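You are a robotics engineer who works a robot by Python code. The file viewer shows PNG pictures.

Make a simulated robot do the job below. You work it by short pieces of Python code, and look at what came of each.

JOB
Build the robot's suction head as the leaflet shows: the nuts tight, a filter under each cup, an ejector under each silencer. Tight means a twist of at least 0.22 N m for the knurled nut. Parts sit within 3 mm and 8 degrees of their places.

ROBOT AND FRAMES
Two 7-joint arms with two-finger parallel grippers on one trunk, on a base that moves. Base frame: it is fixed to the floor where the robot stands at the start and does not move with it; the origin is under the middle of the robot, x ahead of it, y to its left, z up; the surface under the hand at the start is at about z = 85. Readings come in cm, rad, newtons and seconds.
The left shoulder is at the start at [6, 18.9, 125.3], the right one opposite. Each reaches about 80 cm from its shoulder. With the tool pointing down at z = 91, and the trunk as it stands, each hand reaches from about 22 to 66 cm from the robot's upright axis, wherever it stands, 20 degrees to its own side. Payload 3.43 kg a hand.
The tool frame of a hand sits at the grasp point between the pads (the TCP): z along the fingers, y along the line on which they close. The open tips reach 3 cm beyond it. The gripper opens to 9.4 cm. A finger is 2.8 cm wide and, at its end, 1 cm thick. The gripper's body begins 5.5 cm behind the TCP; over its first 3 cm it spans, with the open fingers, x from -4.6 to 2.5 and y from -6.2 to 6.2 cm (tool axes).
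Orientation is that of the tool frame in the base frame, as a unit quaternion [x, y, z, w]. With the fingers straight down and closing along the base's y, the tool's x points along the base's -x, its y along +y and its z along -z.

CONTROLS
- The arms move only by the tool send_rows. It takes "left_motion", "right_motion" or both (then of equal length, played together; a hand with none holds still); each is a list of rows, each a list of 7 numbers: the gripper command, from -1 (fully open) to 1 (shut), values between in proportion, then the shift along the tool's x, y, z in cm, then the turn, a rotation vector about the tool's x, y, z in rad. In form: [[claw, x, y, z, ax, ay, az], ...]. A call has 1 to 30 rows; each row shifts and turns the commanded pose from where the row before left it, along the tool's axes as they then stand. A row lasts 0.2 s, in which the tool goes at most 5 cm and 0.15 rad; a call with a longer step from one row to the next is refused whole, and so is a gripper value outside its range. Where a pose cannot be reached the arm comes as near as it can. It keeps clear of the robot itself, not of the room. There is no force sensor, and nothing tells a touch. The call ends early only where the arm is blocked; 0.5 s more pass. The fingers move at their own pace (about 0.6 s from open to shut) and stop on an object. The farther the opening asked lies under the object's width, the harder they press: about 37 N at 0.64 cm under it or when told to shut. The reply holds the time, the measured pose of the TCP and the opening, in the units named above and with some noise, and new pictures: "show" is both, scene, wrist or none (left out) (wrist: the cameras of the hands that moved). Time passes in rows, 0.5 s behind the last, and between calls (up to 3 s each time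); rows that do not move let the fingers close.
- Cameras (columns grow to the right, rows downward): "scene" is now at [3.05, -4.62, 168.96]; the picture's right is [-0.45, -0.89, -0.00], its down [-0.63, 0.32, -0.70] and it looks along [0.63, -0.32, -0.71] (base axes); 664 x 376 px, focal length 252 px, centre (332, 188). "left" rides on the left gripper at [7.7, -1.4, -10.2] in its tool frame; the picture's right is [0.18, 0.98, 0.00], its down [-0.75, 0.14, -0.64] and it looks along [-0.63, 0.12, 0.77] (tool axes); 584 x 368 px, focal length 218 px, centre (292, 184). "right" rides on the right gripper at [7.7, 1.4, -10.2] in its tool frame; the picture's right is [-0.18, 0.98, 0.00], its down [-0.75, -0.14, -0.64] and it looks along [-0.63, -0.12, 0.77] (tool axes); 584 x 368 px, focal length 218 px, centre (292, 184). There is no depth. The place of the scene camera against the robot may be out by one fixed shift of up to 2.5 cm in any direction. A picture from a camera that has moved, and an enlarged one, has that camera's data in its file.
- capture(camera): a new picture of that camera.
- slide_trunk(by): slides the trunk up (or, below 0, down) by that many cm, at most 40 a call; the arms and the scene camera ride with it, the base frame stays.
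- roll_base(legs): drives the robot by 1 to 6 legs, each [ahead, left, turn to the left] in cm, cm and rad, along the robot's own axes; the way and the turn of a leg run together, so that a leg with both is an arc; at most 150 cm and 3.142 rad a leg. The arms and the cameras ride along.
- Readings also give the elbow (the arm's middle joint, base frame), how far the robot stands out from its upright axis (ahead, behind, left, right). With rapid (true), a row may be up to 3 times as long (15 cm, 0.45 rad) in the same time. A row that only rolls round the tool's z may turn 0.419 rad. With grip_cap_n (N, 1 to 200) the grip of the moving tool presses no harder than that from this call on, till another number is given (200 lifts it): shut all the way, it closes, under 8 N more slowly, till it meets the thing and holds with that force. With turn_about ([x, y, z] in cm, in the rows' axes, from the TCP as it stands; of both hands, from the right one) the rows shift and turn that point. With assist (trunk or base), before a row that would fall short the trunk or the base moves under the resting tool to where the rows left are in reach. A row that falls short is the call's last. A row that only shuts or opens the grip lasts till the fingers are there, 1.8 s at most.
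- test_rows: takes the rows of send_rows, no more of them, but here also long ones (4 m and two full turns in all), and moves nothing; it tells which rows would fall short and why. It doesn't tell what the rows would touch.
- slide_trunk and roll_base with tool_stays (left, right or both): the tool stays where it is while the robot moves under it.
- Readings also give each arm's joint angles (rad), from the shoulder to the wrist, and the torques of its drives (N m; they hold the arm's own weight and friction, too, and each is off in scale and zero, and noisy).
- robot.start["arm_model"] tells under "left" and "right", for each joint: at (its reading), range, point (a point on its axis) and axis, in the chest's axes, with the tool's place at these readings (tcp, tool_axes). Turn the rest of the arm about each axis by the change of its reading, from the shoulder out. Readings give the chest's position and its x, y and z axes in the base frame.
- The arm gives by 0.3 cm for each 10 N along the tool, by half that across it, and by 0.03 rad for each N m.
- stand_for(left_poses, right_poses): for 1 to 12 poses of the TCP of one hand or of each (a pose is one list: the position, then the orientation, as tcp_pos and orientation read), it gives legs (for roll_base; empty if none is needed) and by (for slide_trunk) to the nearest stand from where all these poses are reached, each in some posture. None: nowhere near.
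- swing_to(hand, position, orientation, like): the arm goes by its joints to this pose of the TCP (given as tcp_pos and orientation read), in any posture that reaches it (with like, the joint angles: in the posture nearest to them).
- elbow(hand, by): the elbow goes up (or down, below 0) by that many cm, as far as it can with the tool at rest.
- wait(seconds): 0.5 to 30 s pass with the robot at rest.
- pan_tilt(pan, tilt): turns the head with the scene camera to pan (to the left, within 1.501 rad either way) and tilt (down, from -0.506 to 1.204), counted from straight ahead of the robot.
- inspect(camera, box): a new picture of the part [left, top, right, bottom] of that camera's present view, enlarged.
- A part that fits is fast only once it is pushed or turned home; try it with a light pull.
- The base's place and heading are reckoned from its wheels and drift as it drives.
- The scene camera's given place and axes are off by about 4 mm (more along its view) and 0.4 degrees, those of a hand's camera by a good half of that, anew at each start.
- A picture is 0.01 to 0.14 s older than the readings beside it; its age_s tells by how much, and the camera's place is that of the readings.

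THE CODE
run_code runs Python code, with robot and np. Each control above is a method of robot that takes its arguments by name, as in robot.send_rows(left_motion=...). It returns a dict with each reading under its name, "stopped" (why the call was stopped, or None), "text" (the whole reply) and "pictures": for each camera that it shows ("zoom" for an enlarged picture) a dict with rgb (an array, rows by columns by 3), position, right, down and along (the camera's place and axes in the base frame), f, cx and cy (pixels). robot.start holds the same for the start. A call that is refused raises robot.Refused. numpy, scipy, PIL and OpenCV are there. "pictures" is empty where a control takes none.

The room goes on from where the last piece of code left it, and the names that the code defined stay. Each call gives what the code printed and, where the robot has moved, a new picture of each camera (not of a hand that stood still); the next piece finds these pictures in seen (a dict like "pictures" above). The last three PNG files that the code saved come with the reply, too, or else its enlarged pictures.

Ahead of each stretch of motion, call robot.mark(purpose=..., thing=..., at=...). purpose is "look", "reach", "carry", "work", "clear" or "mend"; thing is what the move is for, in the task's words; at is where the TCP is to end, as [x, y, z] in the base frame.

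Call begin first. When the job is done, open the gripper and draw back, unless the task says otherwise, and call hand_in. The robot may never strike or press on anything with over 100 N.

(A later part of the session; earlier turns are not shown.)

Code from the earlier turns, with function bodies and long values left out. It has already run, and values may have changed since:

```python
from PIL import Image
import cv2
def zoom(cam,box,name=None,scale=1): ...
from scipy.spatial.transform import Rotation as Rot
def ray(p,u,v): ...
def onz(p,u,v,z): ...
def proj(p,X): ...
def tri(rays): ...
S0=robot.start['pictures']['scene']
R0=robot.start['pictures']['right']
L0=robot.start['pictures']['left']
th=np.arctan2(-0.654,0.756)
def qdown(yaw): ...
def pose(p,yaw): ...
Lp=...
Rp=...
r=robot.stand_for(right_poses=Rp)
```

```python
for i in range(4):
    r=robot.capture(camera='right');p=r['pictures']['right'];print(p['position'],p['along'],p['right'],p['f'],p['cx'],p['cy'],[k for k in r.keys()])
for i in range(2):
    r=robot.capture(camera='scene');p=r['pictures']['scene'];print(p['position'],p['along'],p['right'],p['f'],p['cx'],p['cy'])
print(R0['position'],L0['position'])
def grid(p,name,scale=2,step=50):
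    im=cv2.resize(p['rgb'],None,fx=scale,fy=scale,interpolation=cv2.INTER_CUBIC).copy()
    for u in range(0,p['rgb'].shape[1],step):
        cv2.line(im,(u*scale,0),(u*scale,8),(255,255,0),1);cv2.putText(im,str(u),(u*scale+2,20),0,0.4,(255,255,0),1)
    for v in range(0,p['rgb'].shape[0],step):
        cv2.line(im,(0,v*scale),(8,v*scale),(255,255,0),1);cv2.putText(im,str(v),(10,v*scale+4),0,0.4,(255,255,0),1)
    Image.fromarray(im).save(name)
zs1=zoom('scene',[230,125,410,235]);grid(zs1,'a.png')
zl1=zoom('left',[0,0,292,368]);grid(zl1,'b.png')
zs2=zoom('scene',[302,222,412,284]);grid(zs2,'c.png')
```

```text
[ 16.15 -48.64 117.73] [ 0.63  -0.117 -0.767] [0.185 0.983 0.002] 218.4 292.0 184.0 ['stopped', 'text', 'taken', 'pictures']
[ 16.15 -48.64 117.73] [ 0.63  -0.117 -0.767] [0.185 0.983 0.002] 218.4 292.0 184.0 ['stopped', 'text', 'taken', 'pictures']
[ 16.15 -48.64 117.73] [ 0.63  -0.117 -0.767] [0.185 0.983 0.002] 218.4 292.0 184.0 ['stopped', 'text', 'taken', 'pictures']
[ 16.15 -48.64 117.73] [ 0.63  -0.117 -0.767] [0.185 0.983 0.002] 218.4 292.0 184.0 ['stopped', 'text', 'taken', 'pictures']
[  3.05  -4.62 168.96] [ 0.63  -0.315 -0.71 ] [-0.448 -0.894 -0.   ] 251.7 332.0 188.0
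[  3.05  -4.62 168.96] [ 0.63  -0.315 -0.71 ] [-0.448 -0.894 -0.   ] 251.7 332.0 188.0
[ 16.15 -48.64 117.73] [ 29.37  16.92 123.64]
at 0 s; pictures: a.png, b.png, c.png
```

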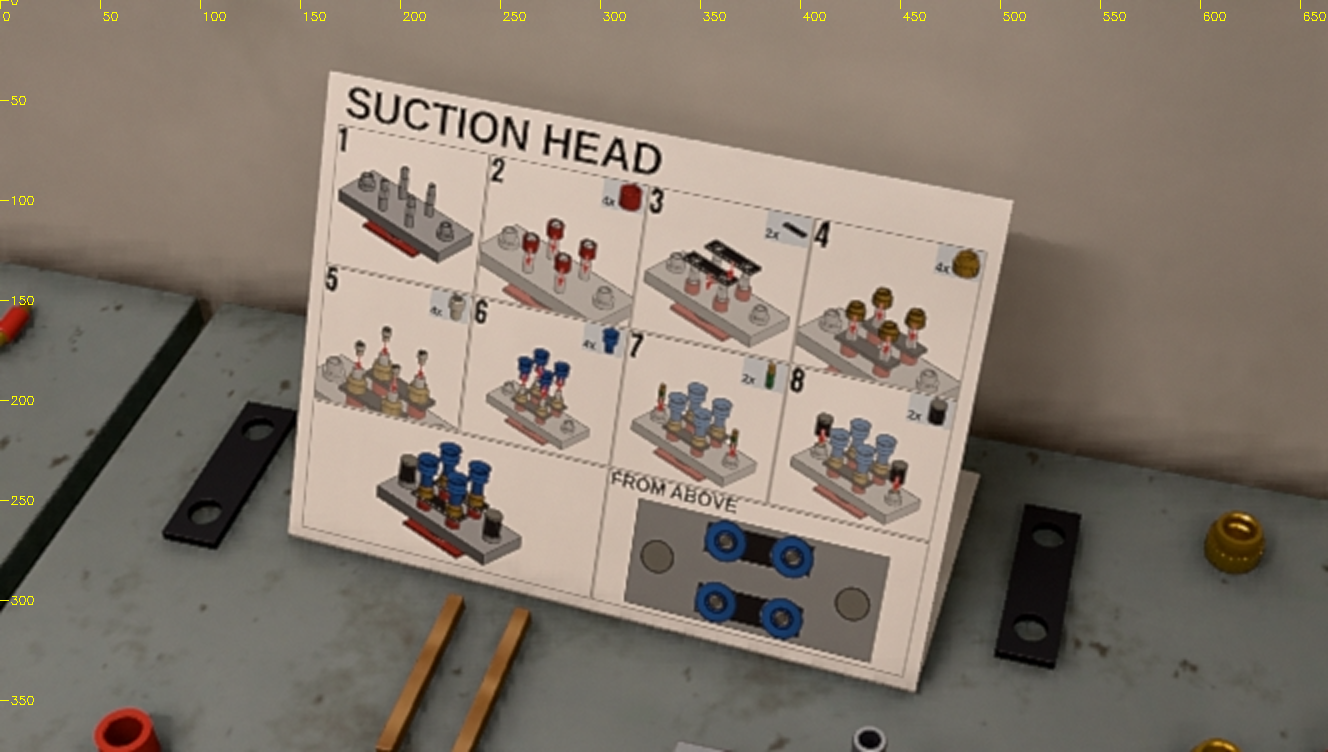

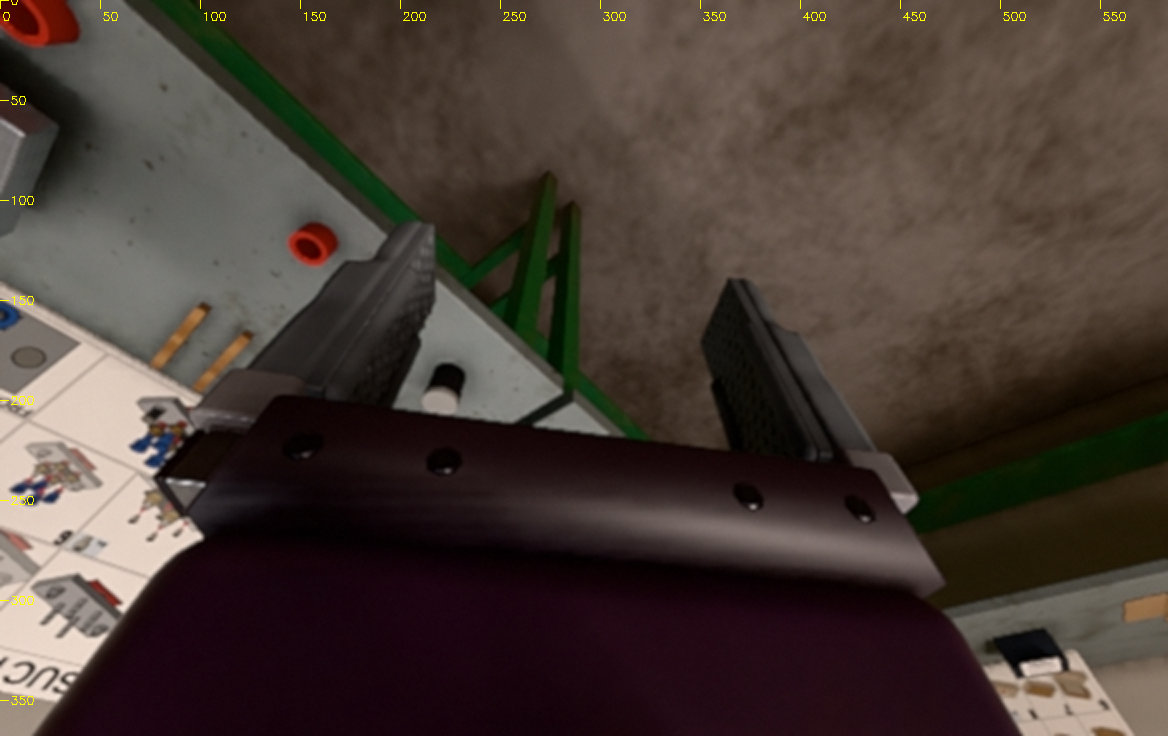

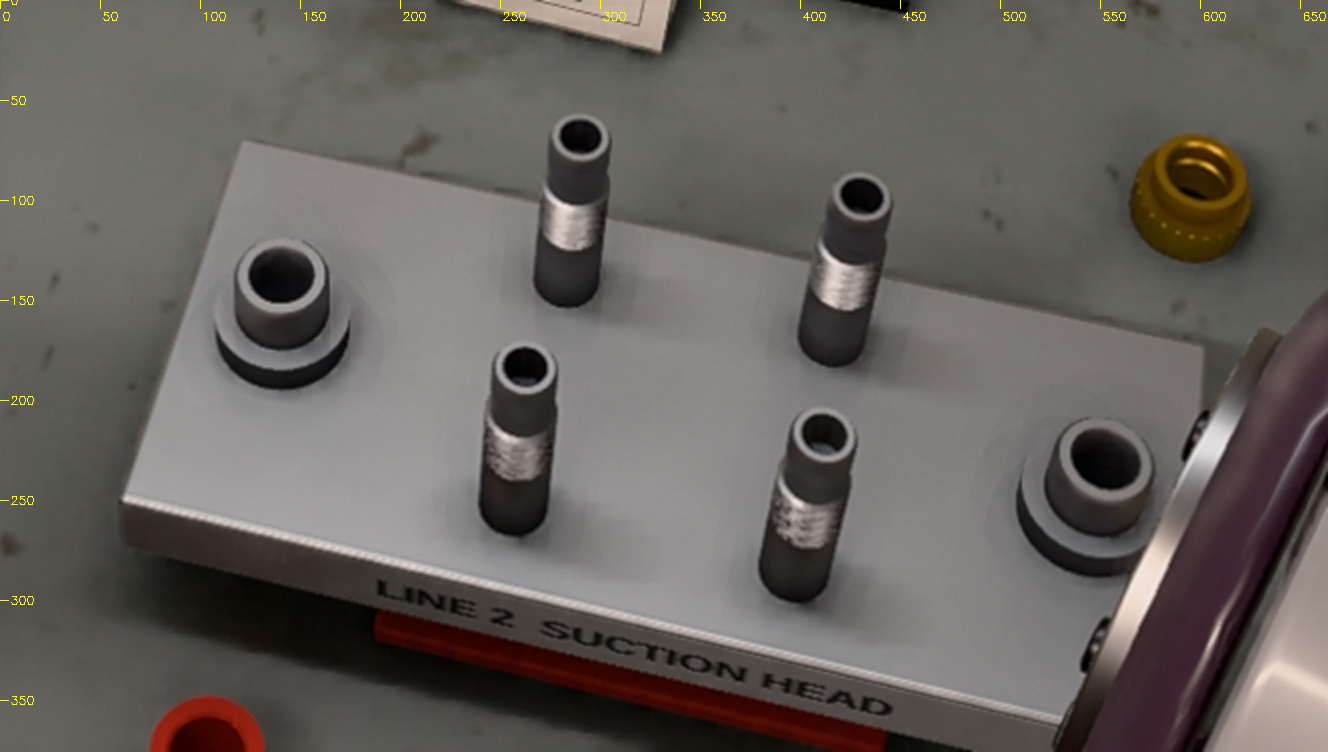

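```python
FL=onz(S0,186.5,265.5,85);FR=onz(S0,554.6,363.3,85)
e=(FL-FR)[:2];e/=np.linalg.norm(e);th=np.arctan2(e[1],e[0])-np.pi/2;print('th',th)
A_=np.array([np.cos(th),np.sin(th),0]);L_=np.array([-np.sin(th),np.cos(th),0])
def tf(X): X=np.asarray(X);return np.array([X@A_,X@L_,X[2]])
print(tf(FL),tf(FR))
for n,(u,v) in dict(leafBL=(144,266),leafBR=(458,346),leafBack=(490,237),b1FL=(82,267),b1FR=(108,273),b1BL=(125,201),b1h1=(102,255),b1h2=(129,214),b2FL=(498,326),b2FR=(527,332),b2BL=(513,252),b2BR=(540,257),b2h1=(515,314),b2h2=(524,267),nut1=(617,275),tabBL=(110,153),tabB=(660,249)).items():
    print(n,tf(onz(zs1,u,v,85.2)))
for z in [100,104,106,108,110]:
    print(z,tf(onz(zs1,165,36,z)),tf(onz(zs1,507,100,z)))
for z in [89,90,91]:
    print(z,[tf(onz(zs2,u,v,z)) for u,v in [(121,70),(602,173),(61,248)]])
for z in [94,95,96]:
    print(z,[tf(onz(zs2,u,v,z)) for u,v in [(290,68),(430,98),(262.5,184),(411,216.5)]])
for n,(u,v,z) in dict(nut3=(376,12,86.5),nut2=(279,178,86.5),sp4=(232,172,86.5),f1=(278,68,87.5),f2=(239,43,87.5),f3=(196,15,87.5),c1=(229,130,92),c2=(172,103,92),c3=(104,69,92),c4=(22,30,92),sp3=(513,127,86.5)).items():
    print(n,tf(onz(R0,u,v,z)))
print(tf(onz(S0,508,295,89)))
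```

```text
th -0.7161965633009671
[34.909 60.224 85.   ] [ 34.909 -57.695  85.   ]
leafBL [69.454 45.657 85.2  ]
leafBR [67.055  3.944 85.2  ]
leafBack [85.716  3.035 85.2  ]
b1FL [67.301 53.358 85.2  ]
b1FR [67.199 49.626 85.2  ]
b1BL [79.917 53.416 85.2  ]
b1h1 [69.855 51.82  85.2  ]
b1h2 [77.706 51.744 85.2  ]
b2FL [71.199 -0.228 85.2  ]
b2FR [71.169 -3.758 85.2  ]
b2BL [83.776 -0.319 85.2  ]
b2BR [83.773 -3.862 85.2  ]
b2h1 [73.553 -1.979 85.2  ]
b2h2 [81.515 -2.059 85.2  ]
nut1 [ 83.115 -13.791  85.2  ]
tabBL [88.694 60.088 85.2  ]
tabB [ 89.13  -19.037  85.2  ]
100 [ 99.039  53.183 100.   ] [ 96.387   3.917 100.   ]
104 [ 93.603  50.012 104.   ] [ 91.106   3.603 104.   ]
106 [ 90.886  48.427 106.   ] [ 88.465   3.447 106.   ]
108 [ 88.168  46.842 108.   ] [ 85.824   3.29  108.   ]
110 [ 85.45   45.256 110.   ] [ 83.184   3.134 110.   ]
89 [array([57.664, 15.89 , 89.   ]), array([ 57.737, -13.836,  89.   ]), array([45.109, 15.861, 89.   ])]
90 [array([57.009, 15.673, 90.   ]), array([ 57.082, -13.681,  90.   ]), array([44.611, 15.644, 90.   ])]
91 [array([56.355, 15.456, 91.   ]), array([ 56.426, -13.527,  91.   ]), array([44.114, 15.427, 91.   ])]
94 [array([57.005,  5.184, 94.   ]), array([56.982, -3.102, 94.   ]), array([49.082,  5.124, 94.   ]), array([49.147, -3.14 , 94.   ])]
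95 [array([56.316,  5.095, 95.   ]), array([56.293, -3.08 , 95.   ]), array([48.498,  5.036, 95.   ]), array([48.562, -3.118, 95.   ])]
96 [array([55.627,  5.006, 96.   ]), array([55.604, -3.058, 96.   ]), array([47.914,  4.947, 96.   ]), array([47.978, -3.095, 96.   ])]
nut3 [ 40.085 -17.436  86.5  ]
nut2 [ 66.555 -15.613  86.5  ]
sp4 [ 69.575 -23.48   86.5  ]
f1 [ 50.464 -24.33   87.5  ]
f2 [ 50.437 -29.514  87.5  ]
f3 [ 50.373 -34.538  87.5  ]
c1 [ 58.953 -26.621  92.   ]
c2 [ 59.057 -33.56   92.   ]
c3 [ 58.963 -40.53   92.   ]
c4 [ 59.069 -47.446  92.   ]
sp3 [39.687 10.643 86.5  ]
[ 49.965 -47.162  89.   ]
at 0 s; pictures: none, as the robot has not moved
```

```python
zg=zoom('scene',[85,255,205,345]);grid(zg,'a.png')
zf=zoom('left',[130,90,470,260]);grid(zf,'b.png')
Tl=np.array(robot.start['left_tcp_pos']);Rl=Rot.from_quat(robot.start['left_orientation']).as_matrix()
def tool_plane(p,u,v,T,Rm,ax,val):
    o,d=ray(p,u,v);o=Rm.T@(o-T);d=Rm.T@d
    return o+d*(val-o[ax])/d[ax]
for n,(u,v) in dict(bl=(133,198),br=(437,235),bl2=(102,268),br2=(472,291)).items():
    print(n,tool_plane(L0,u,v,Tl,Rl,2,-5.5),tool_plane(L0,u,v,Tl,Rl,0,2.5))
```

```text
bl [ 2.468 -5.21  -5.5  ] [ 2.5   -5.187 -5.528]
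br [ 2.562  4.685 -5.5  ] [ 2.5    4.757 -5.444]
bl2 [-2.046 -7.566 -5.5  ] [ 2.5   -4.703 -7.677]
br2 [-0.995  8.891 -5.5  ] [ 2.5    4.771 -7.375]
at 0 s; pictures: a.png, b.png
```

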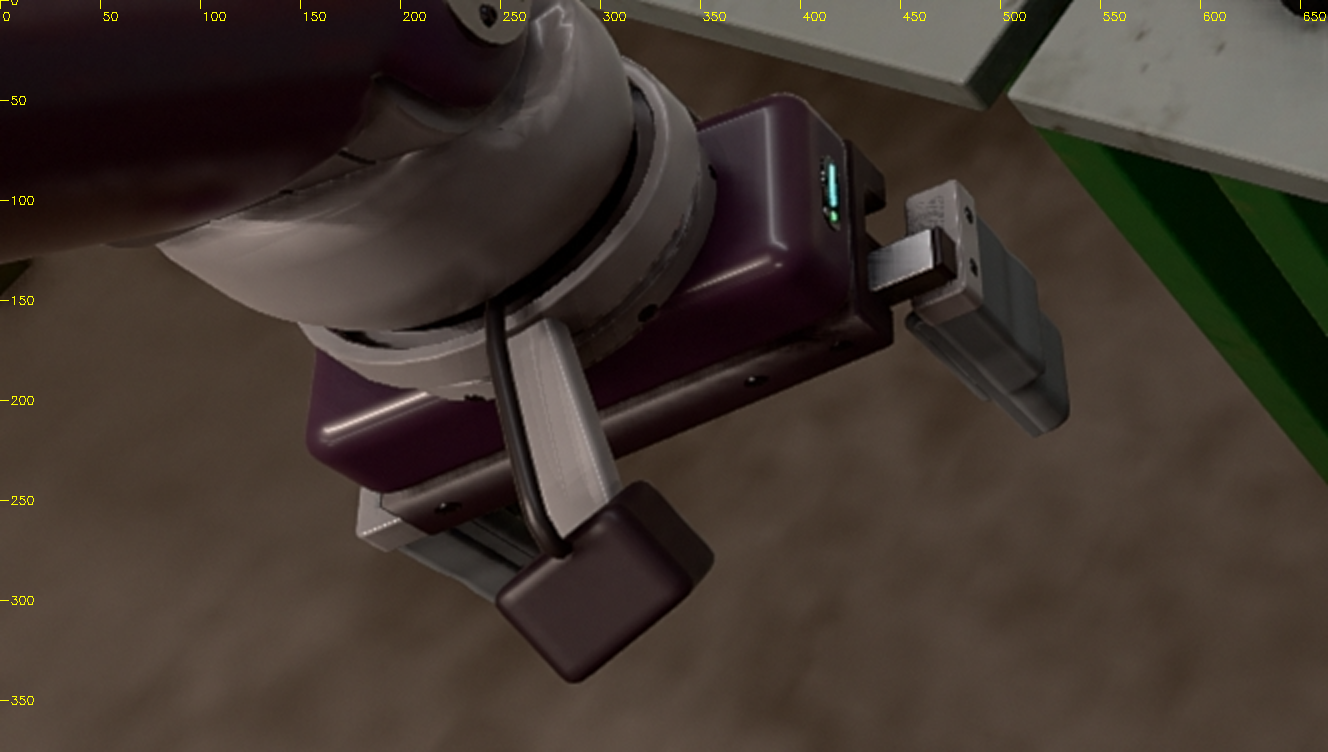

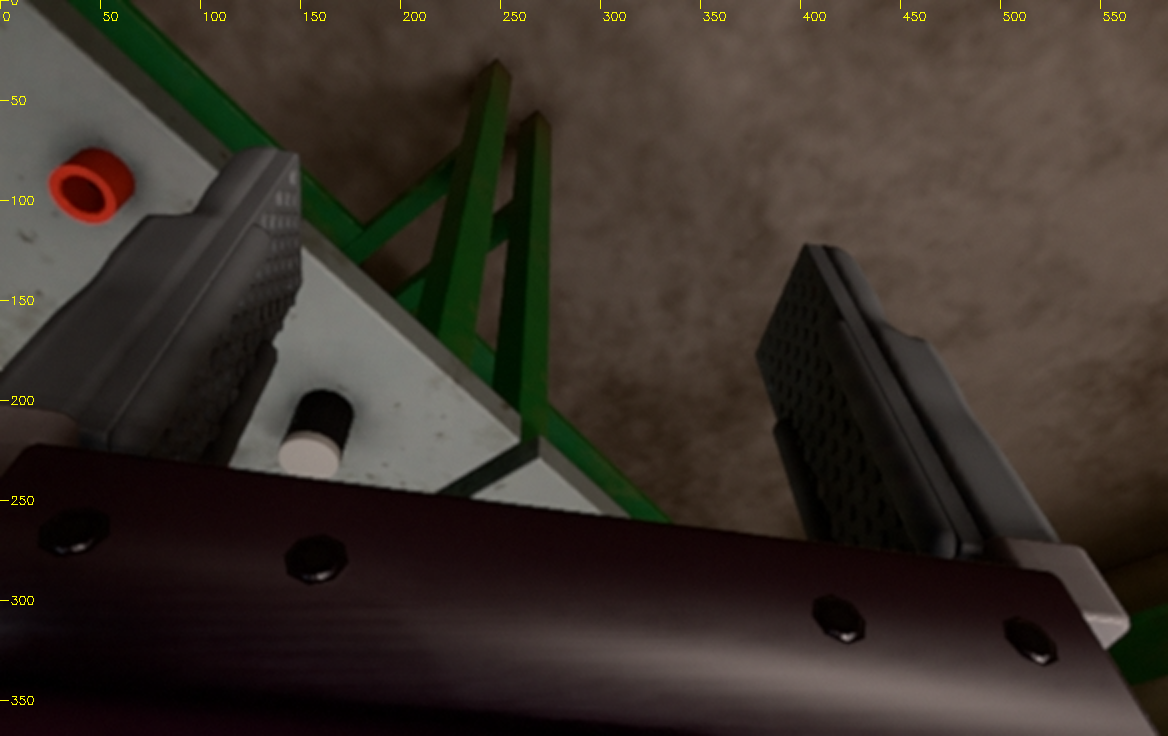

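```python
RD=Rot.from_quat([0,1,0,0])
def Rtool(yaw,tilt=0.0):
    # yaw: world heading the hand faces (its -x); tilt>0: fingers lean outward along that heading
    return Rot.from_euler('z',yaw)*Rot.from_euler('y',-tilt)*RD
def rel_row(p0,R0_,p1,R1_,g):
    return [g]+list(map(float,R0_.inv().apply(np.array(p1)-np.array(p0))))+list(map(float,(R0_.inv()*R1_).as_rotvec()))
def emu(hand,d,l0,pt,yaw,tilt):
    p=np.array([pt[0]-d,pt[1]-l0,pt[2]])
    st=robot.start
    row=rel_row(st[hand+'_tcp_pos'],Rot.from_quat(st[hand+'_orientation']),p,Rtool(yaw,tilt),-1)
    r=robot.test_rows(**{hand+'_motion':[row]})
    return r['text'].replace('\n',' | ')
for d,l0 in [(17,2)]:
    for hand,n,pt,yaw,tilt in [('left','sp3',(39.5,11,88.3),0,0),('left','sp2',(39.6,32,88.3),0,0),('left','sp1',(51.7,47.5,88.3),0,0),('left','bar1',(73.8,51.7,88.1),0,0),('left','bar1',(73.8,51.7,88.1),0,0.2),
       ('left','stem',(48.5,5,104),0,0),('left','stem',(48.5,-3,93),0,0),('right','bar2',(77.5,-2,88.1),0,0),('right','bar2',(77.5,-2,88.1),0,0.15),('right','nut1',(83.1,-14,88.3),0,0),('right','nut1',(83.1,-14,88.3),0,0.25),('right','nut3',(40,-17.4,88.3),0,0),('right','stem',(48.5,5,104),0,0),('right','stem',(48.5,5,94),0,0)]:
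        print(d,l0,hand,n,pt,tilt,emu(hand,d,l0,pt,yaw,tilt))
```

```text
17 2 left sp3 (39.5, 11, 88.3) 0 every row is in reach
17 2 left sp2 (39.6, 32, 88.3) 0 every row is in reach
17 2 left sp1 (51.7, 47.5, 88.3) 0 every row is in reach
17 2 left bar1 (73.8, 51.7, 88.1) 0 left hand would fall short: row 1 (row 1: joint 6 at its end (1 is at the shoulder); short by 4.3 cm and 0.0 rad; no clear posture reaches the last pose from here; it does with the base 10.0 cm ahead and 0.0 to the left; it does with the tool turned by [0.367, -0.367, 0.0] rad about the base axes; with assist the robot looks for a place from which the rows are in reach)
17 2 left bar1 (73.8, 51.7, 88.1) 0.2 every row is in reach
17 2 left stem (48.5, 5, 104) 0 every row is in reach
17 2 left stem (48.5, -3, 93) 0 every row is in reach
17 2 right bar2 (77.5, -2, 88.1) 0 every row is in reach
17 2 right bar2 (77.5, -2, 88.1) 0.15 every row is in reach
17 2 right nut1 (83.1, -14, 88.3) 0 right hand would fall short: row 1 (row 1: joint 6 at its end (1 is at the shoulder); short by 5.0 cm and 0.0 rad; no clear posture reaches the last pose from here; it does with the base 10.0 cm ahead and 0.0 to the left; it does with the tool turned by [0.0, -0.524, 0.0] rad about the base axes; with assist the robot looks for a place from which the rows are in reach)
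17 2 right nut1 (83.1, -14, 88.3) 0.25 every row is in reach
17 2 right nut3 (40, -17.4, 88.3) 0 every row is in reach
17 2 right stem (48.5, 5, 104) 0 every row is in reach
17 2 right stem (48.5, 5, 94) 0 every row is in reach
at 0 s; pictures: scene
```

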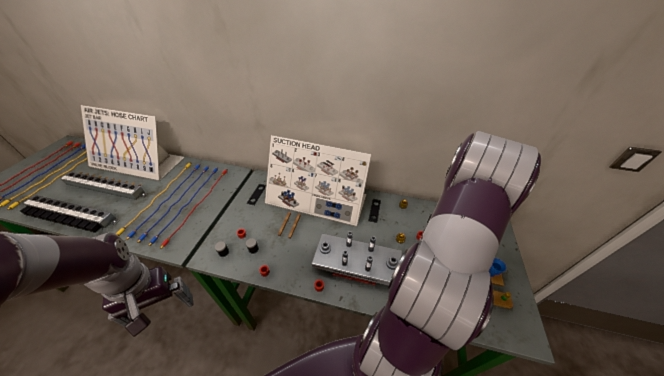

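```python
for d,l0 in [(19,2),(21,2),(23,2)]:
    for hand,n,pt,yaw,tilt in [('left','sp3',(39.5,11,88.3),0,0),('left','sp3',(39.5,11,102),0,0),('left','bar1',(73.8,51.7,88.1),0,0),('left','bar1',(73.8,51.7,88.1),0,0.1),
       ('right','nut1',(83.1,-14,88.3),0,0),('right','nut1',(83.1,-14,88.3),0,0.1),('right','nut3',(40,-17.4,88.3),0,0),('right','nut3',(40,-17.4,102),0,0),('right','stem',(48.5,5,104),0,0),('right','stem',(48.5,5,94),2.0,0),('right','stem',(48.5,5,94),-1.0,0)]:
        print(d,l0,hand,n,pt,tilt,emu(hand,d,l0,pt,yaw,tilt)[:210])
```

```text
19 2 left sp3 (39.5, 11, 88.3) 0 left hand would fall short: row 1 (row 1: the arm would meet the robot's body; short by 11.9 cm and 0.0 rad; another posture of the arm reaches the last pose; with assist the robot looks for a place from which 
19 2 left sp3 (39.5, 11, 102) 0 left hand would fall short: row 1 (row 1: the arm would meet the robot's body; short by 6.6 cm and 0.0 rad; the last pose is in reach with the trunk moved by -5.0 cm; with assist the robot looks for a place fro
19 2 left bar1 (73.8, 51.7, 88.1) 0 left hand would fall short: row 1 (row 1: joint 6 at its end (1 is at the shoulder); short by 2.0 cm and 0.0 rad; no clear posture reaches the last pose from here; it does with the base 10.0 cm ahead and 0.0 to
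19 2 left bar1 (73.8, 51.7, 88.1) 0.1 every row is in reach
19 2 right nut1 (83.1, -14, 88.3) 0 right hand would fall short: row 1 (row 1: joint 6 at its end (1 is at the shoulder); short by 2.5 cm and 0.0 rad; no clear posture reaches the last pose from here; it does with the base 10.0 cm ahead and 0.0 t
19 2 right nut1 (83.1, -14, 88.3) 0.1 every row is in reach
19 2 right nut3 (40, -17.4, 88.3) 0 every row is in reach
19 2 right nut3 (40, -17.4, 102) 0 right hand would fall short: row 1 (row 1: the arm would meet the robot's body; short by 6.3 cm and 0.0 rad; the last pose is in reach with the trunk moved by 10.0 cm; with assist the robot looks for a place fr
19 2 right stem (48.5, 5, 104) 0 every row is in reach
19 2 right stem (48.5, 5, 94) 0 every row is in reach
19 2 right stem (48.5, 5, 94) 0 every row is in reach
21 2 left sp3 (39.5, 11, 88.3) 0 left hand would fall short: row 1 (row 1: the arm would meet the robot's body; short by 14.4 cm and 0.0 rad; the last pose is in reach with the trunk moved by 5.0 cm; with assist the robot looks for a place fro
21 2 left sp3 (39.5, 11, 102) 0 left hand would fall short: row 1 (row 1: the arm would meet the robot's body; short by 7.8 cm and 0.0 rad; the last pose is in reach with the trunk moved by -10.0 cm; with assist the robot looks for a place fr
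21 2 left bar1 (73.8, 51.7, 88.1) 0 every row is in reach
21 2 left bar1 (73.8, 51.7, 88.1) 0.1 every row is in reach
21 2 right nut1 (83.1, -14, 88.3) 0 every row is in reach
21 2 right nut1 (83.1, -14, 88.3) 0.1 every row is in reach
21 2 right nut3 (40, -17.4, 88.3) 0 right hand would fall short: row 1 (row 1: the arm would meet the robot's body; short by 4.6 cm and 0.0 rad; the last pose is in reach with the trunk moved by 5.0 cm; with assist the robot looks for a place fro
21 2 right nut3 (40, -17.4, 102) 0 right hand would fall short: row 1 (row 1: the arm would meet the robot's body; short by 8.1 cm and 0.0 rad; no clear posture reaches the last pose from here; it does with the base 0.0 cm ahead and 10.0 to the 
21 2 right stem (48.5, 5, 104) 0 every row is in reach
21 2 right stem (48.5, 5, 94) 0 every row is in reach
21 2 right stem (48.5, 5, 94) 0 every row is in reach
23 2 left sp3 (39.5, 11, 88.3) 0 left hand would fall short: row 1 (row 1: the arm would meet the robot's body; short by 16.8 cm and 0.0 rad; the last pose is in reach with the trunk moved by 10.0 cm; with assist the robot looks for a place fr
23 2 left sp3 (39.5, 11, 102) 0 left hand would fall short: row 1 (row 1: the arm would meet the robot's body; short by 8.4 cm and 0.0 rad; no clear posture reaches the last pose from here; it does with the base -7.1 cm ahead and 7.1 to the l
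23 2 left bar1 (73.8, 51.7, 88.1) 0 every row is in reach
23 2 left bar1 (73.8, 51.7, 88.1) 0.1 every row is in reach
23 2 right nut1 (83.1, -14, 88.3) 0 every row is in reach
23 2 right nut1 (83.1, -14, 88.3) 0.1 every row is in reach
23 2 right nut3 (40, -17.4, 88.3) 0 right hand would fall short: row 1 (row 1: the arm would meet the robot's body; short by 6.8 cm and 0.0 rad; the last pose is in reach with the trunk moved by 10.0 cm; with assist the robot looks for a place fr
23 2 right nut3 (40, -17.4, 102) 0 right hand would fall short: row 1 (row 1: the arm would meet the robot's body; short by 9.4 cm and 0.0 rad; no clear posture reaches the last pose from here; it does with the base 0.0 cm ahead and 10.0 to the 
23 2 right stem (48.5, 5, 104) 0 right hand would fall short: row 1 (row 1: the arm would meet the robot's body; short by 25.8 cm and 0.0 rad; the last pose is in reach with the trunk moved by -5.0 cm; with assist the robot looks for a place f
23 2 right stem (48.5, 5, 94) 0 every row is in reach
23 2 right stem (48.5, 5, 94) 0 right hand would fall short: row 1 (row 1: the arm would meet the robot's body; short by 32.1 cm and 0.576 rad; another posture of the arm reaches the last pose; with assist the robot looks for a place from whi
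at 0 s; pictures: scene
```

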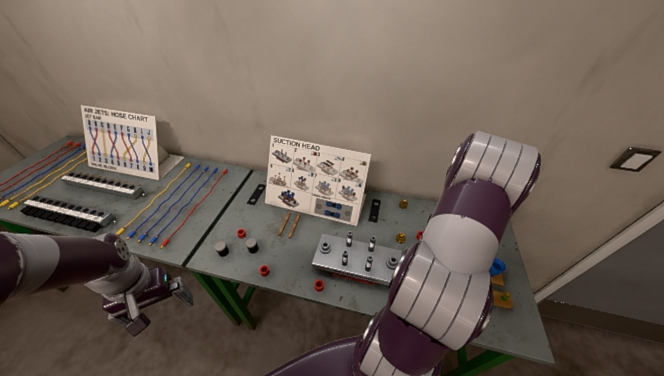

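```python
tgt=(17*A_+2*L_)[:2];w=th
M=np.array([[np.sin(w)/w,-(1-np.cos(w))/w],[(1-np.cos(w))/w,np.sin(w)/w]])
leg=np.linalg.solve(M,tgt);print(tgt,leg)
endL=np.r_[tgt,0]+Rot.from_euler('z',th).apply(robot.start['left_tcp_pos'])
robot.mark(purpose='reach',thing='suction head parts on the bench',at=[float(x) for x in endL])
r=robot.roll_base(legs=[[float(leg[0]),float(leg[1]),float(w)]]);print(r['text'])
robot.mark(purpose='look',thing='suction head and its parts',at=[float(x) for x in endL])
r=robot.pan_tilt(pan=0.0,tilt=1.05);print(r['text'])
last=r
```

```text
[14.136 -9.652] [16.983 -4.174]
time_s: 2.5
left_tcp_pos: [54.1, -19.66, 113.38]
left_orientation: [0.348, 0.937, 0.002, 0.0]
left_grip_width: 9.38
left_joint angles: [-0.014, 0.133, 0.321, 2.056, -0.002, 0.632, 0.014]
left_joint torques: [-0.47, -6.65, -5.58, -5.3, -0.02, 0.02, 0.13]
left_elbow: [40.3, -7.29, 153.86]
right_tcp_pos: [-0.54, -62.83, 107.79]
right_orientation: [0.348, 0.938, 0.001, -0.001]
right_grip_width: 9.4
right_joint angles: [1.051, 0.209, 0.646, 1.684, 0.0, 0.604, -1.049]
right_joint torques: [0.0, -9.74, -9.54, -3.96, -0.08, 0.05, 0.06]
right_elbow: [3.05, -44.93, 148.49]
trunk travel left (down, up): [-82.5, 16.5]
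robot x, y, heading: [13.67, -9.53, -0.711]
stands out: [41.6, 25.4, 25.5, 56.1]
chest position: [14.03, -9.56, 125.24]
chest axes: [[0.7575, -0.6528, -0.0002], [0.6528, 0.7575, 0.0003], [-0.0001, -0.0003, 1.0]]
head pan, tilt: [-0.464, 0.789]
time_s: 3.8
left_tcp_pos: [54.12, -19.67, 113.5]
left_orientation: [0.348, 0.937, 0.002, 0.0]
left_grip_width: 9.38
left_joint angles: [-0.014, 0.133, 0.321, 2.056, -0.002, 0.632, 0.014]
left_joint torques: [0.14, -6.75, -5.54, -5.01, -0.01, -0.02, 0.1]
left_elbow: [40.15, -7.14, 153.68]
right_tcp_pos: [-0.4, -62.88, 107.65]
right_orientation: [0.348, 0.938, 0.001, -0.001]
right_grip_width: 9.4
right_joint angles: [1.049, 0.209, 0.646, 1.684, 0.0, 0.604, -1.049]
right_joint torques: [0.34, -9.96, -8.86, -3.8, 0.04, 0.07, 0.02]
right_elbow: [3.05, -44.93, 148.49]
trunk travel left (down, up): [-82.5, 16.5]
robot x, y, heading: [13.67, -9.52, -0.709]
stands out: [41.6, 25.4, 25.4, 56.2]
chest position: [14.17, -9.65, 125.17]
chest axes: [[0.7578, -0.6525, -0.0008], [0.6525, 0.7578, 0.0009], [0.0, -0.0012, 1.0]]
head pan, tilt: [0.0, 1.052]
at 4 s; pictures: scene, right, left
```

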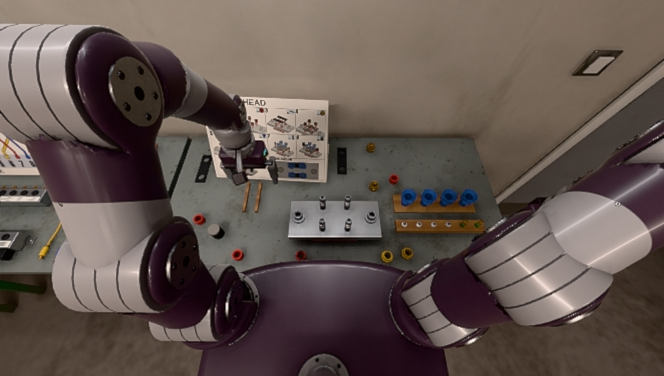

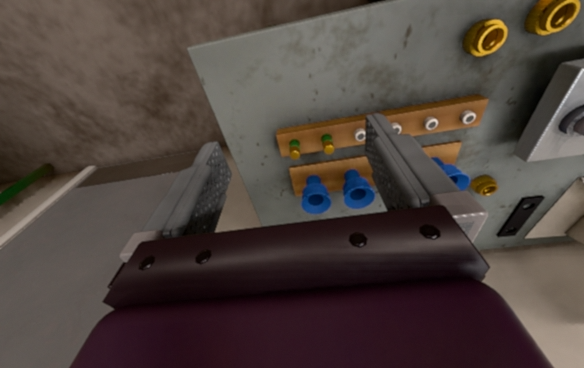

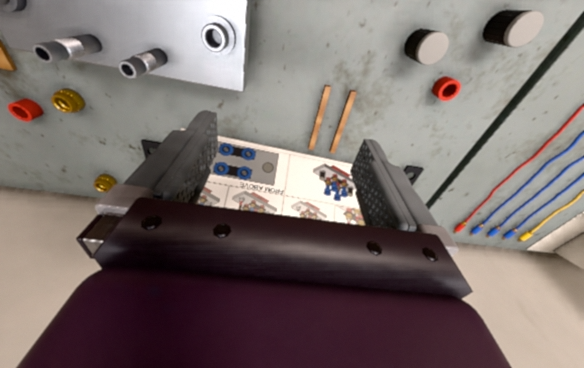

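```python
TH0=-0.710;O0=np.array([14.0,-9.6,0]);RW=Rot.from_euler('z',TH0);MW=RW.as_matrix()
def toW(X): return (np.asarray(X,float)-O0)@MW
def toB(X): return np.asarray(X,float)@MW.T+O0
def picW(p,cam=None):
    q=dict(p);q['position']=toW(p['position'])
    Rm=np.stack([np.array(p[k],float)@MW for k in ('right','down','along')],1)
    U,_,Vt=np.linalg.svd(Rm);Rm=U@Vt
    q['right'],q['down'],q['along']=Rm.T;q['cam']=cam
    return q
def tcpW(r,hand):
    return toW(r[hand+'_tcp_pos']),RW.inv()*Rot.from_quat(r[hand+'_orientation'])
def cap(cam): return picW(robot.capture(camera=cam)['pictures'][cam],cam)
def zm(cam,box): return picW(robot.inspect(camera=cam,box=[float(b) for b in box])['pictures']['zoom'],cam)
F={c:cap(c) for c in ('scene','left','right')}
for c in F: print(c,F[c]['position'],toW(seen[c]['position']),F[c]['along'])
for h in ('left','right'):
    for rr,pp in ((last,F[h]),(robot.start,picW(robot.start['pictures'][h]))):
        T,R=tcpW(rr,h);print(h,T,R.inv().apply(pp['position']-T),R.inv().apply(pp['along']),R.inv().apply(pp['right']))
s1=zm('scene',[280,185,390,247]);grid(s1,'a.png')
s2=zm('scene',[380,175,490,237]);grid(s2,'b.png')
s3=zm('scene',[170,200,280,262]);grid(s3,'c.png')
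```

```text
scene [  2.012  -0.024 166.59 ] [  2.012  -0.024 166.59 ] [ 0.495  0.    -0.869]
left [ 29.322  16.988 123.53 ] [ 29.322  16.988 123.53 ] [ 0.63   0.117 -0.767]
right [ 16.18  -48.556 117.83 ] [ 16.18  -48.556 117.83 ] [ 0.629 -0.116 -0.769]
left [ 36.989  18.515 113.5  ] [  7.68   -1.499 -10.025] [-0.631  0.115  0.767] [0.184 0.983 0.004]
left [ -0.693  36.26  113.46 ] [  7.737  -1.405 -10.186] [-0.631  0.118  0.767] [0.186 0.983 0.002]
right [ 23.809 -49.792 107.65 ] [  7.656   1.244 -10.159] [-0.631 -0.117  0.767] [-0.185  0.983 -0.003]
right [ 33.795 -24.146 107.75 ] [ 7.74   1.32  -9.977] [-0.63  -0.119  0.767] [-0.185  0.983  0.   ]
at 4 s; pictures: a.png, b.png, c.png
```

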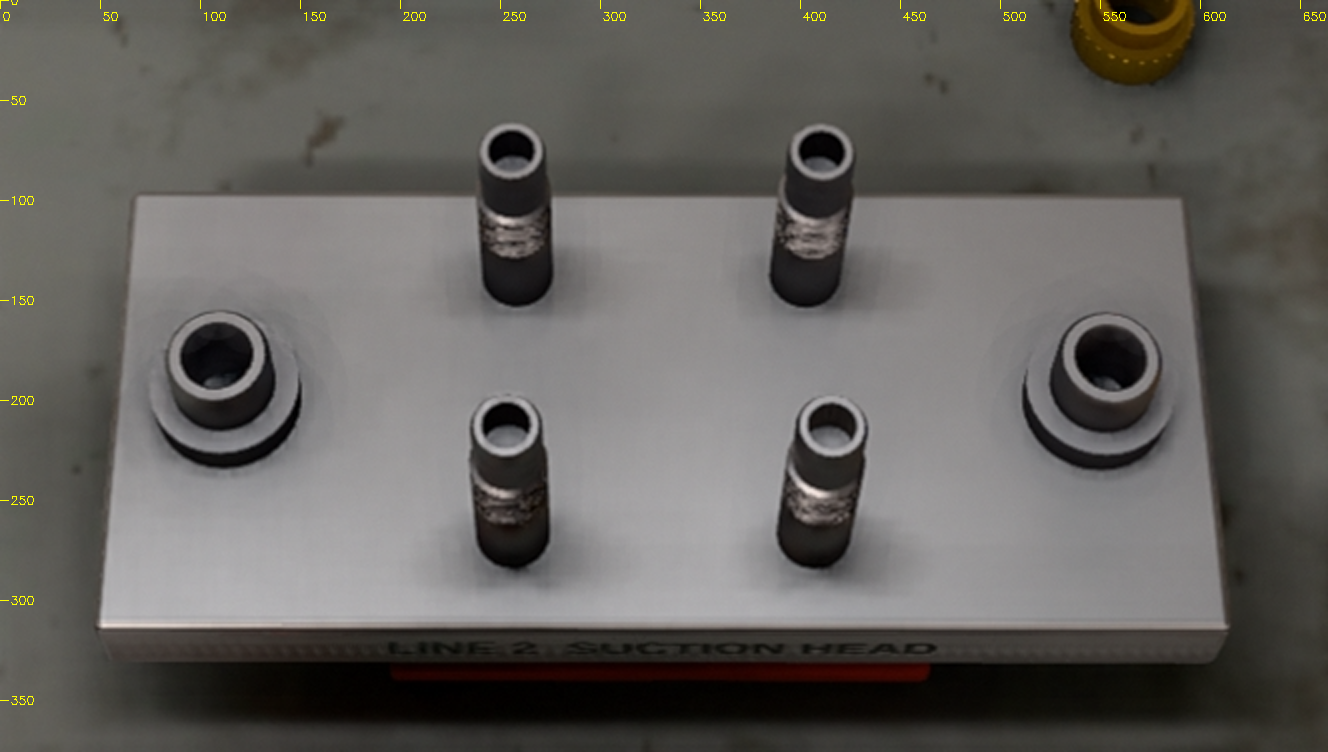

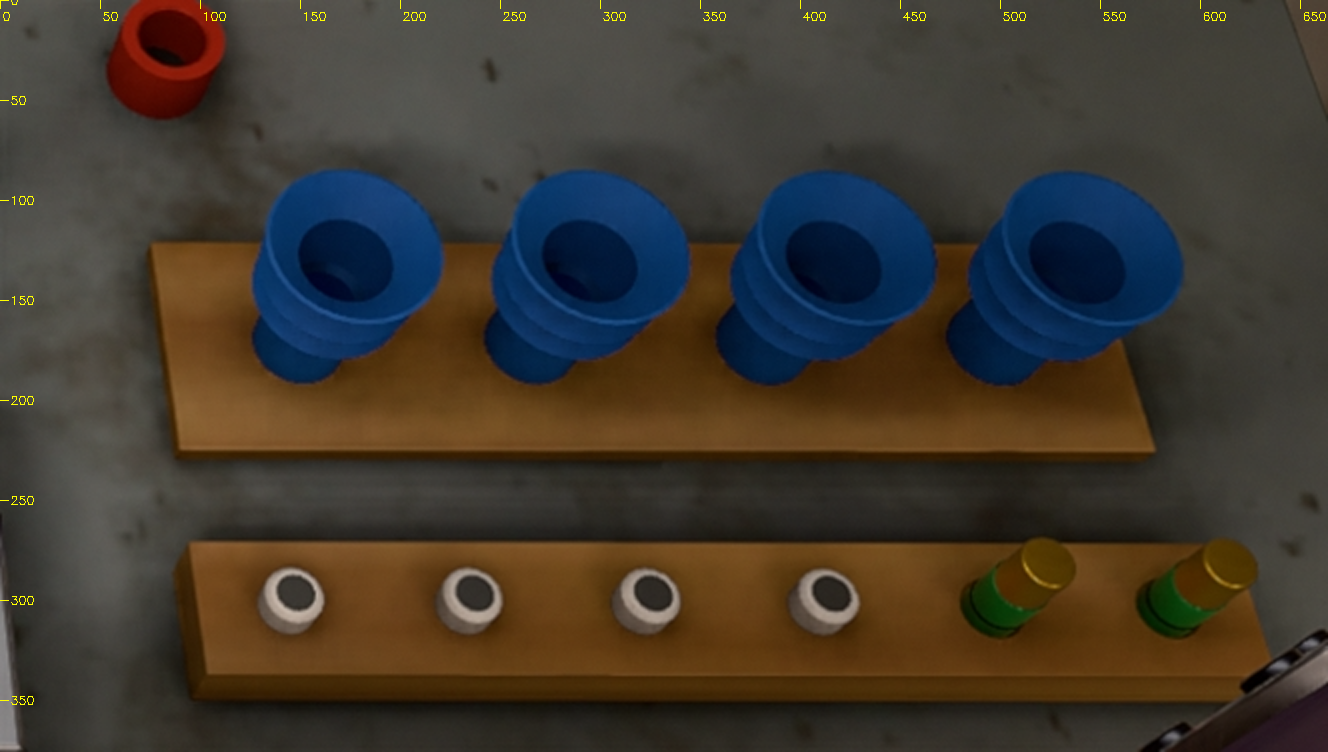

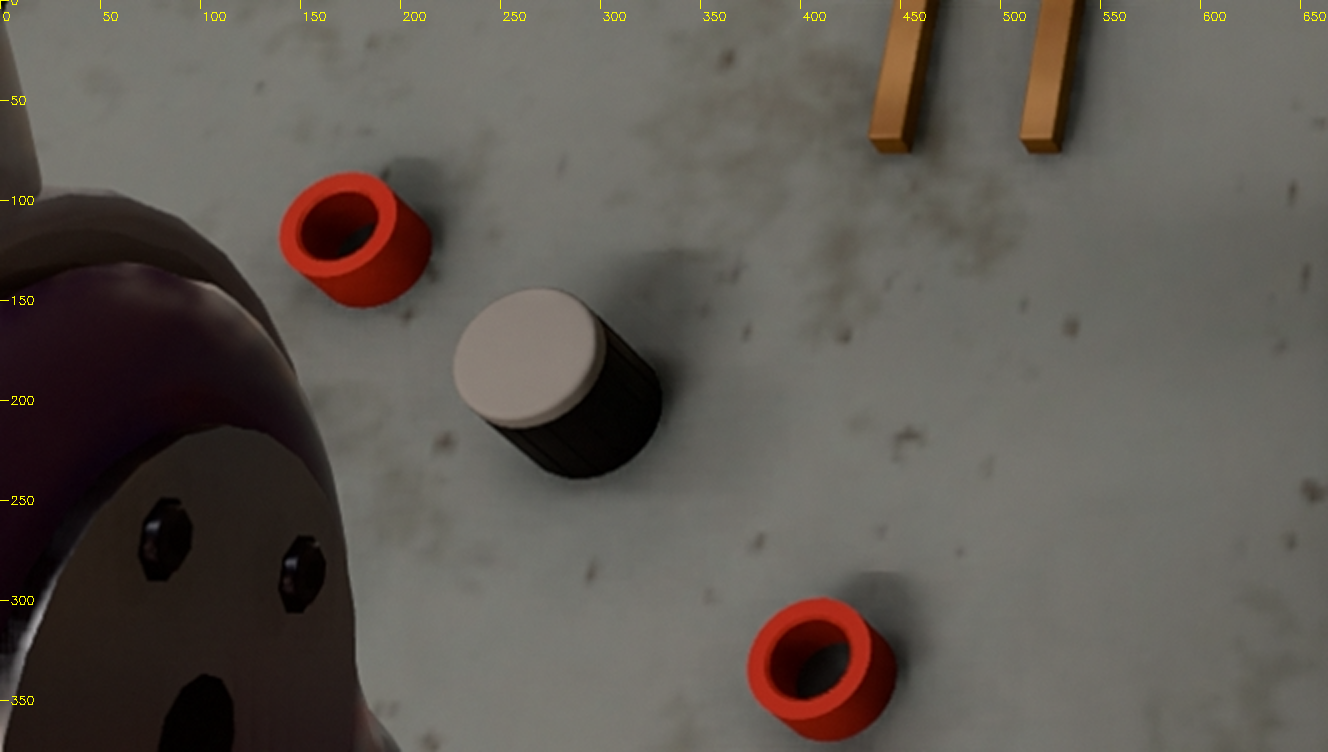

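```python
l1=zm('left',[20,10,180,110]);grid(l1,'a.png')
l2=zm('left',[165,0,275,100]);grid(l2,'b.png')
l3=zm('left',[395,0,555,110]);grid(l3,'c.png')
```

```text
at 4 s; pictures: a.png, b.png, c.png
```

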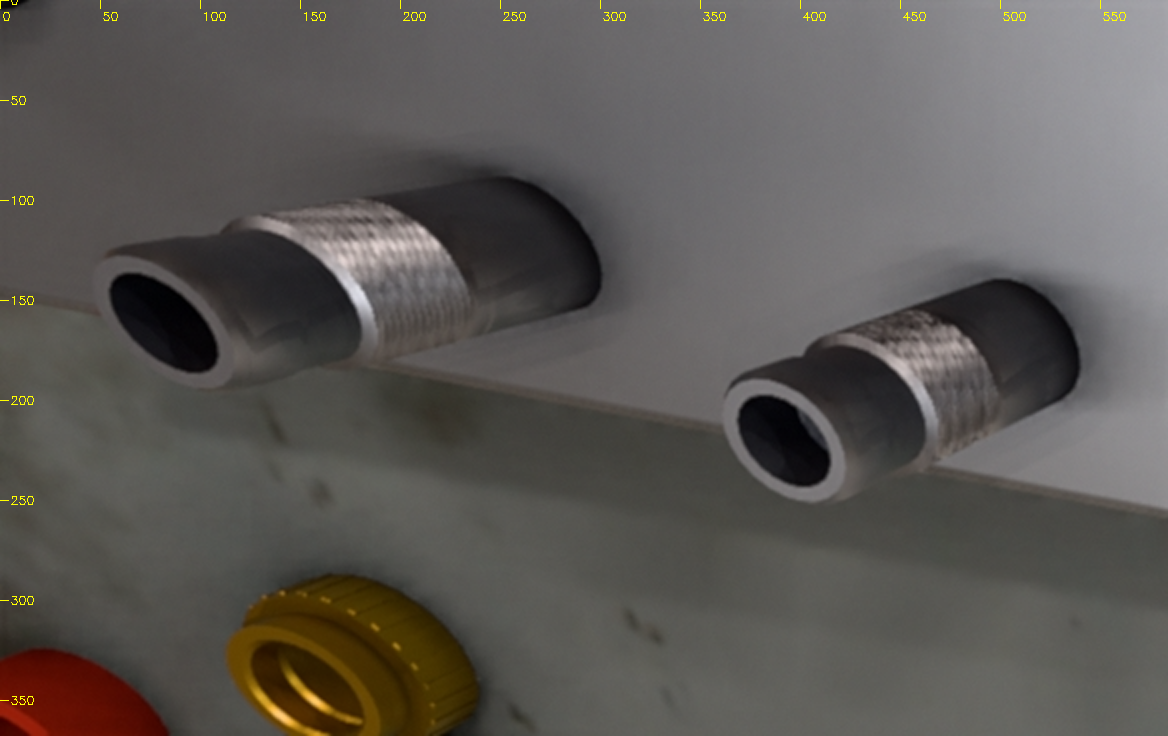

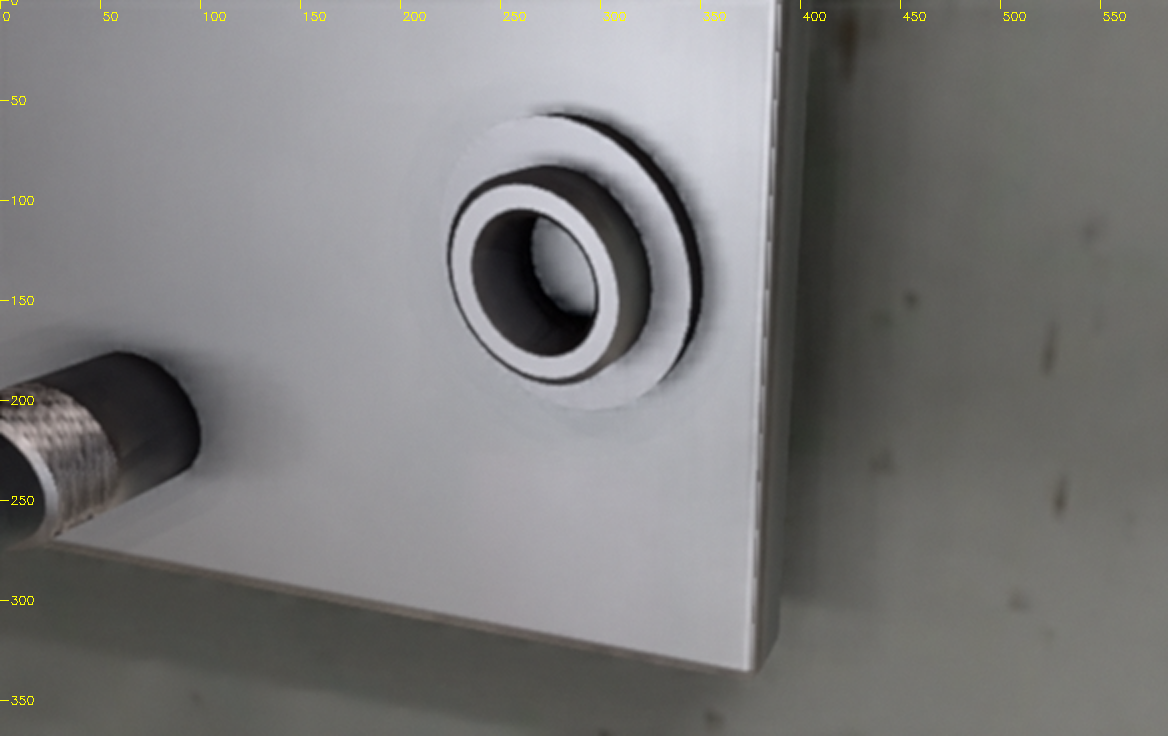

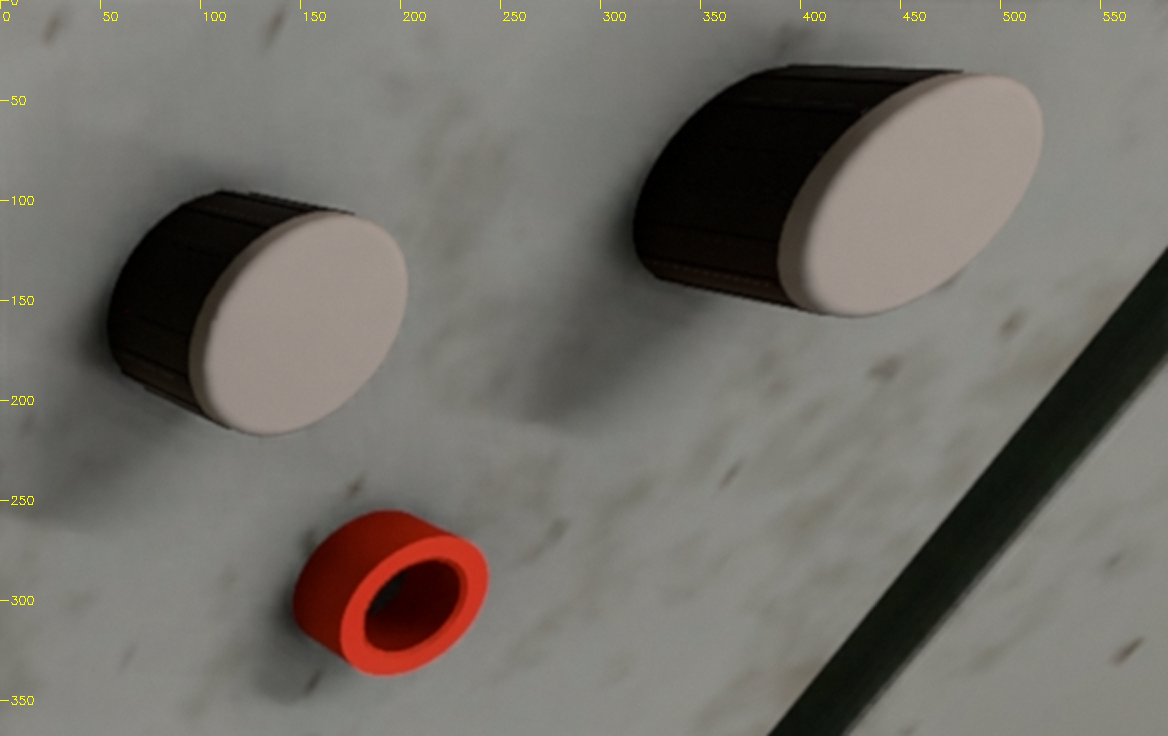

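```python
from scipy.ndimage import map_coordinates, gaussian_filter
from scipy.optimize import least_squares
def prep(p):
    if 'g' not in p: p['g']=gaussian_filter(np.sqrt(p['rgb'].astype(float)/255)*255,(0.8,0.8,0))
    return p['g']
def rays(p,uv):
    uv=np.asarray(uv,float)
    d=p['along'][None]+np.outer((uv[:,0]-p['cx'])/p['f'],p['right'])+np.outer((uv[:,1]-p['cy'])/p['f'],p['down'])
    return d
def bp(p,uv,z):
    d=rays(p,uv);o=p['position'];return o+d*((z-o[2])/d[:,2])[:,None]
def edge_search(p,P,Nn,win,pol=0,thr=2.0):
    g=prep(p);H,W=g.shape[:2]
    s=np.arange(-win-1,win+1.01,0.25)
    Q=P[:,None,:]+Nn[:,None,:]*s[None,:,None]
    prof=np.stack([map_coordinates(g[...,k],[Q[...,1]-0.5,Q[...,0]-0.5],order=1,mode='nearest') for k in range(3)],-1)
    d=(prof[:,8:]-prof[:,:-8])/2;ss=s[4:-4]
    m=np.sqrt((d**2).mean(-1))
    if pol: m=m*(np.sign(d.mean(-1))==pol)
    mw=m*np.exp(-0.5*(ss/(1.5*win))**2)
    i=mw.argmax(1);n=np.arange(len(P))
    ok=(i>0)&(i<len(ss)-1)&(m[n,i]>thr)&(P[:,0]>3)&(P[:,0]<W-3)&(P[:,1]>3)&(P[:,1]<H-3)
    off=np.zeros(len(P))
    for k in n[ok]:
        a,b=max(i[k]-4,0),min(i[k]+5,len(ss));w=np.clip(m[k,a:b]-0.6*m[k,i[k]],0,None);off[k]=(w*ss[a:b]).sum()/w.sum()
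    return P+Nn*off[:,None],ok,m[n,i]
def cpts(c,r,t): return np.asarray(c,float)+r*np.stack([np.cos(t),np.sin(t),0*t],1)
def cedges(p,c,r,win,pol=0,arc=None,N=72,thr=2.0):
    t=np.linspace(0,2*np.pi,N,endpoint=False) if arc is None else np.linspace(arc[0],arc[1],N)
    P=proj(p,cpts(c,r,t));T=proj(p,cpts(c,r,t+0.01))-P;T/=np.linalg.norm(T,axis=1)[:,None]
    Nn=np.stack([T[:,1],-T[:,0]],1);out=proj(p,cpts(c,r*1.05,t))-P
    Nn*=np.sign((Nn*out).sum(1))[:,None]
    E,ok,m=edge_search(p,P,Nn,win,pol,thr)
    return E[ok]
def fitc(p,c,r,wins=(7,4,2.5),pol=0,arc=None,fixr=False,thr=2.0):
    c=np.array(c,float)
    for win in wins:
        E=cedges(p,c,r,win,pol,arc,thr=thr)
        if len(E)<8: return dict(c=c,r=r,rms=9,n=0,E=E,p=p)
        X=bp(p,E,c[2])[:,:2];sc=np.linalg.norm(c-p['position'])/p['f']
        f=lambda q:(np.linalg.norm(X-q[:2],axis=1)-(r if fixr else q[2]))/sc
        o=least_squares(f,[c[0],c[1],r],loss='cauchy',f_scale=0.5)
        c[:2]=o.x[:2]
        if not fixr:r=o.x[2]
    res=f(o.x);k=abs(res)<1.0
    return dict(c=c,r=r,rms=float(np.sqrt((res[k]**2).mean())) if k.any() else 9,n=int(k.sum()),E=E[k],p=p)
def draw(p,circs=(),pts=(),name='a.png',scale=2,lines=(),ret=False):
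    im=cv2.resize(p['rgb'],None,fx=scale,fy=scale,interpolation=cv2.INTER_CUBIC).copy()
    t=np.linspace(0,2*np.pi,40,endpoint=False)
    for c,r in circs:
        for q in proj(p,cpts(c,r,t)):
            if abs(q).max()<5000: cv2.circle(im,(int(q[0]*scale),int(q[1]*scale)),1,(0,255,0),-1)
    for a,b in lines:
        for q in proj(p,np.linspace(a,b,25)):
            if abs(q).max()<5000: cv2.circle(im,(int(q[0]*scale),int(q[1]*scale)),1,(0,255,255),-1)
    for E in pts:
        for q in E: cv2.circle(im,(int(q[0]*scale),int(q[1]*scale)),1,(255,0,255),-1)
    if ret: return im
    Image.fromarray(im).save(name)
def fpx(p,u,v,z,r,**k): return fitc(p,onz(p,u,v,z),r,**k)
def sh(f): return '%s r=%.3f rms=%.2f n=%d'%(f['c'],f['r'],f['rms'],f['n'])
def cray(f): 
    d=f['c']-f['p']['position'];return f['p']['position'],d/np.linalg.norm(d)
print(tri([ray(s1,256,75),ray(l1,392,220)]),tri([ray(s1,410.5,75),ray(l1,82,161)]),tri([ray(s1,108,177),ray(l2,267,141)]),tri([ray(s3,169,113),ray(l3,206,302)]),tri([ray(s3,263,177),ray(l3,152,161)]))
```

```text
(array([ 36.714,   2.764, 100.764]), [np.float64(0.3150909604083472), np.float64(0.3150909604083488)]) (array([ 36.878,  -4.803, 100.345]), [np.float64(0.2714932459943626), np.float64(0.2714932459943707)]) (array([33.128,  9.986, 97.016]), [np.float64(0.5569820547871324), np.float64(0.5569820547871277)]) (array([36.322, 46.818, 83.862]), [np.float64(0.6287166676622791), np.float64(0.6287166676622697)]) (array([30.775, 37.871, 88.498]), [np.float64(0.7807253333847401), np.float64(0.7807253333847397)])
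at 4 s; pictures: none, as the robot has not moved
```

```python
r1=zm('right',[440,0,584,91]);grid(r1,'a.png')
r2=zm('right',[270,95,490,225]);grid(r2,'b.png')
R0w=picW(R0,'right');L0w=picW(L0,'left');S0w=picW(S0,'scene');zs1w=picW(zs1,'scene');zs2w=picW(zs2,'scene')
grid(R0w,'c.png')
s4=zm('scene',[345,225,455,287])
s5=zm('scene',[325,135,435,197])
```

```text
at 4 s; pictures: a.png, b.png, c.png
```

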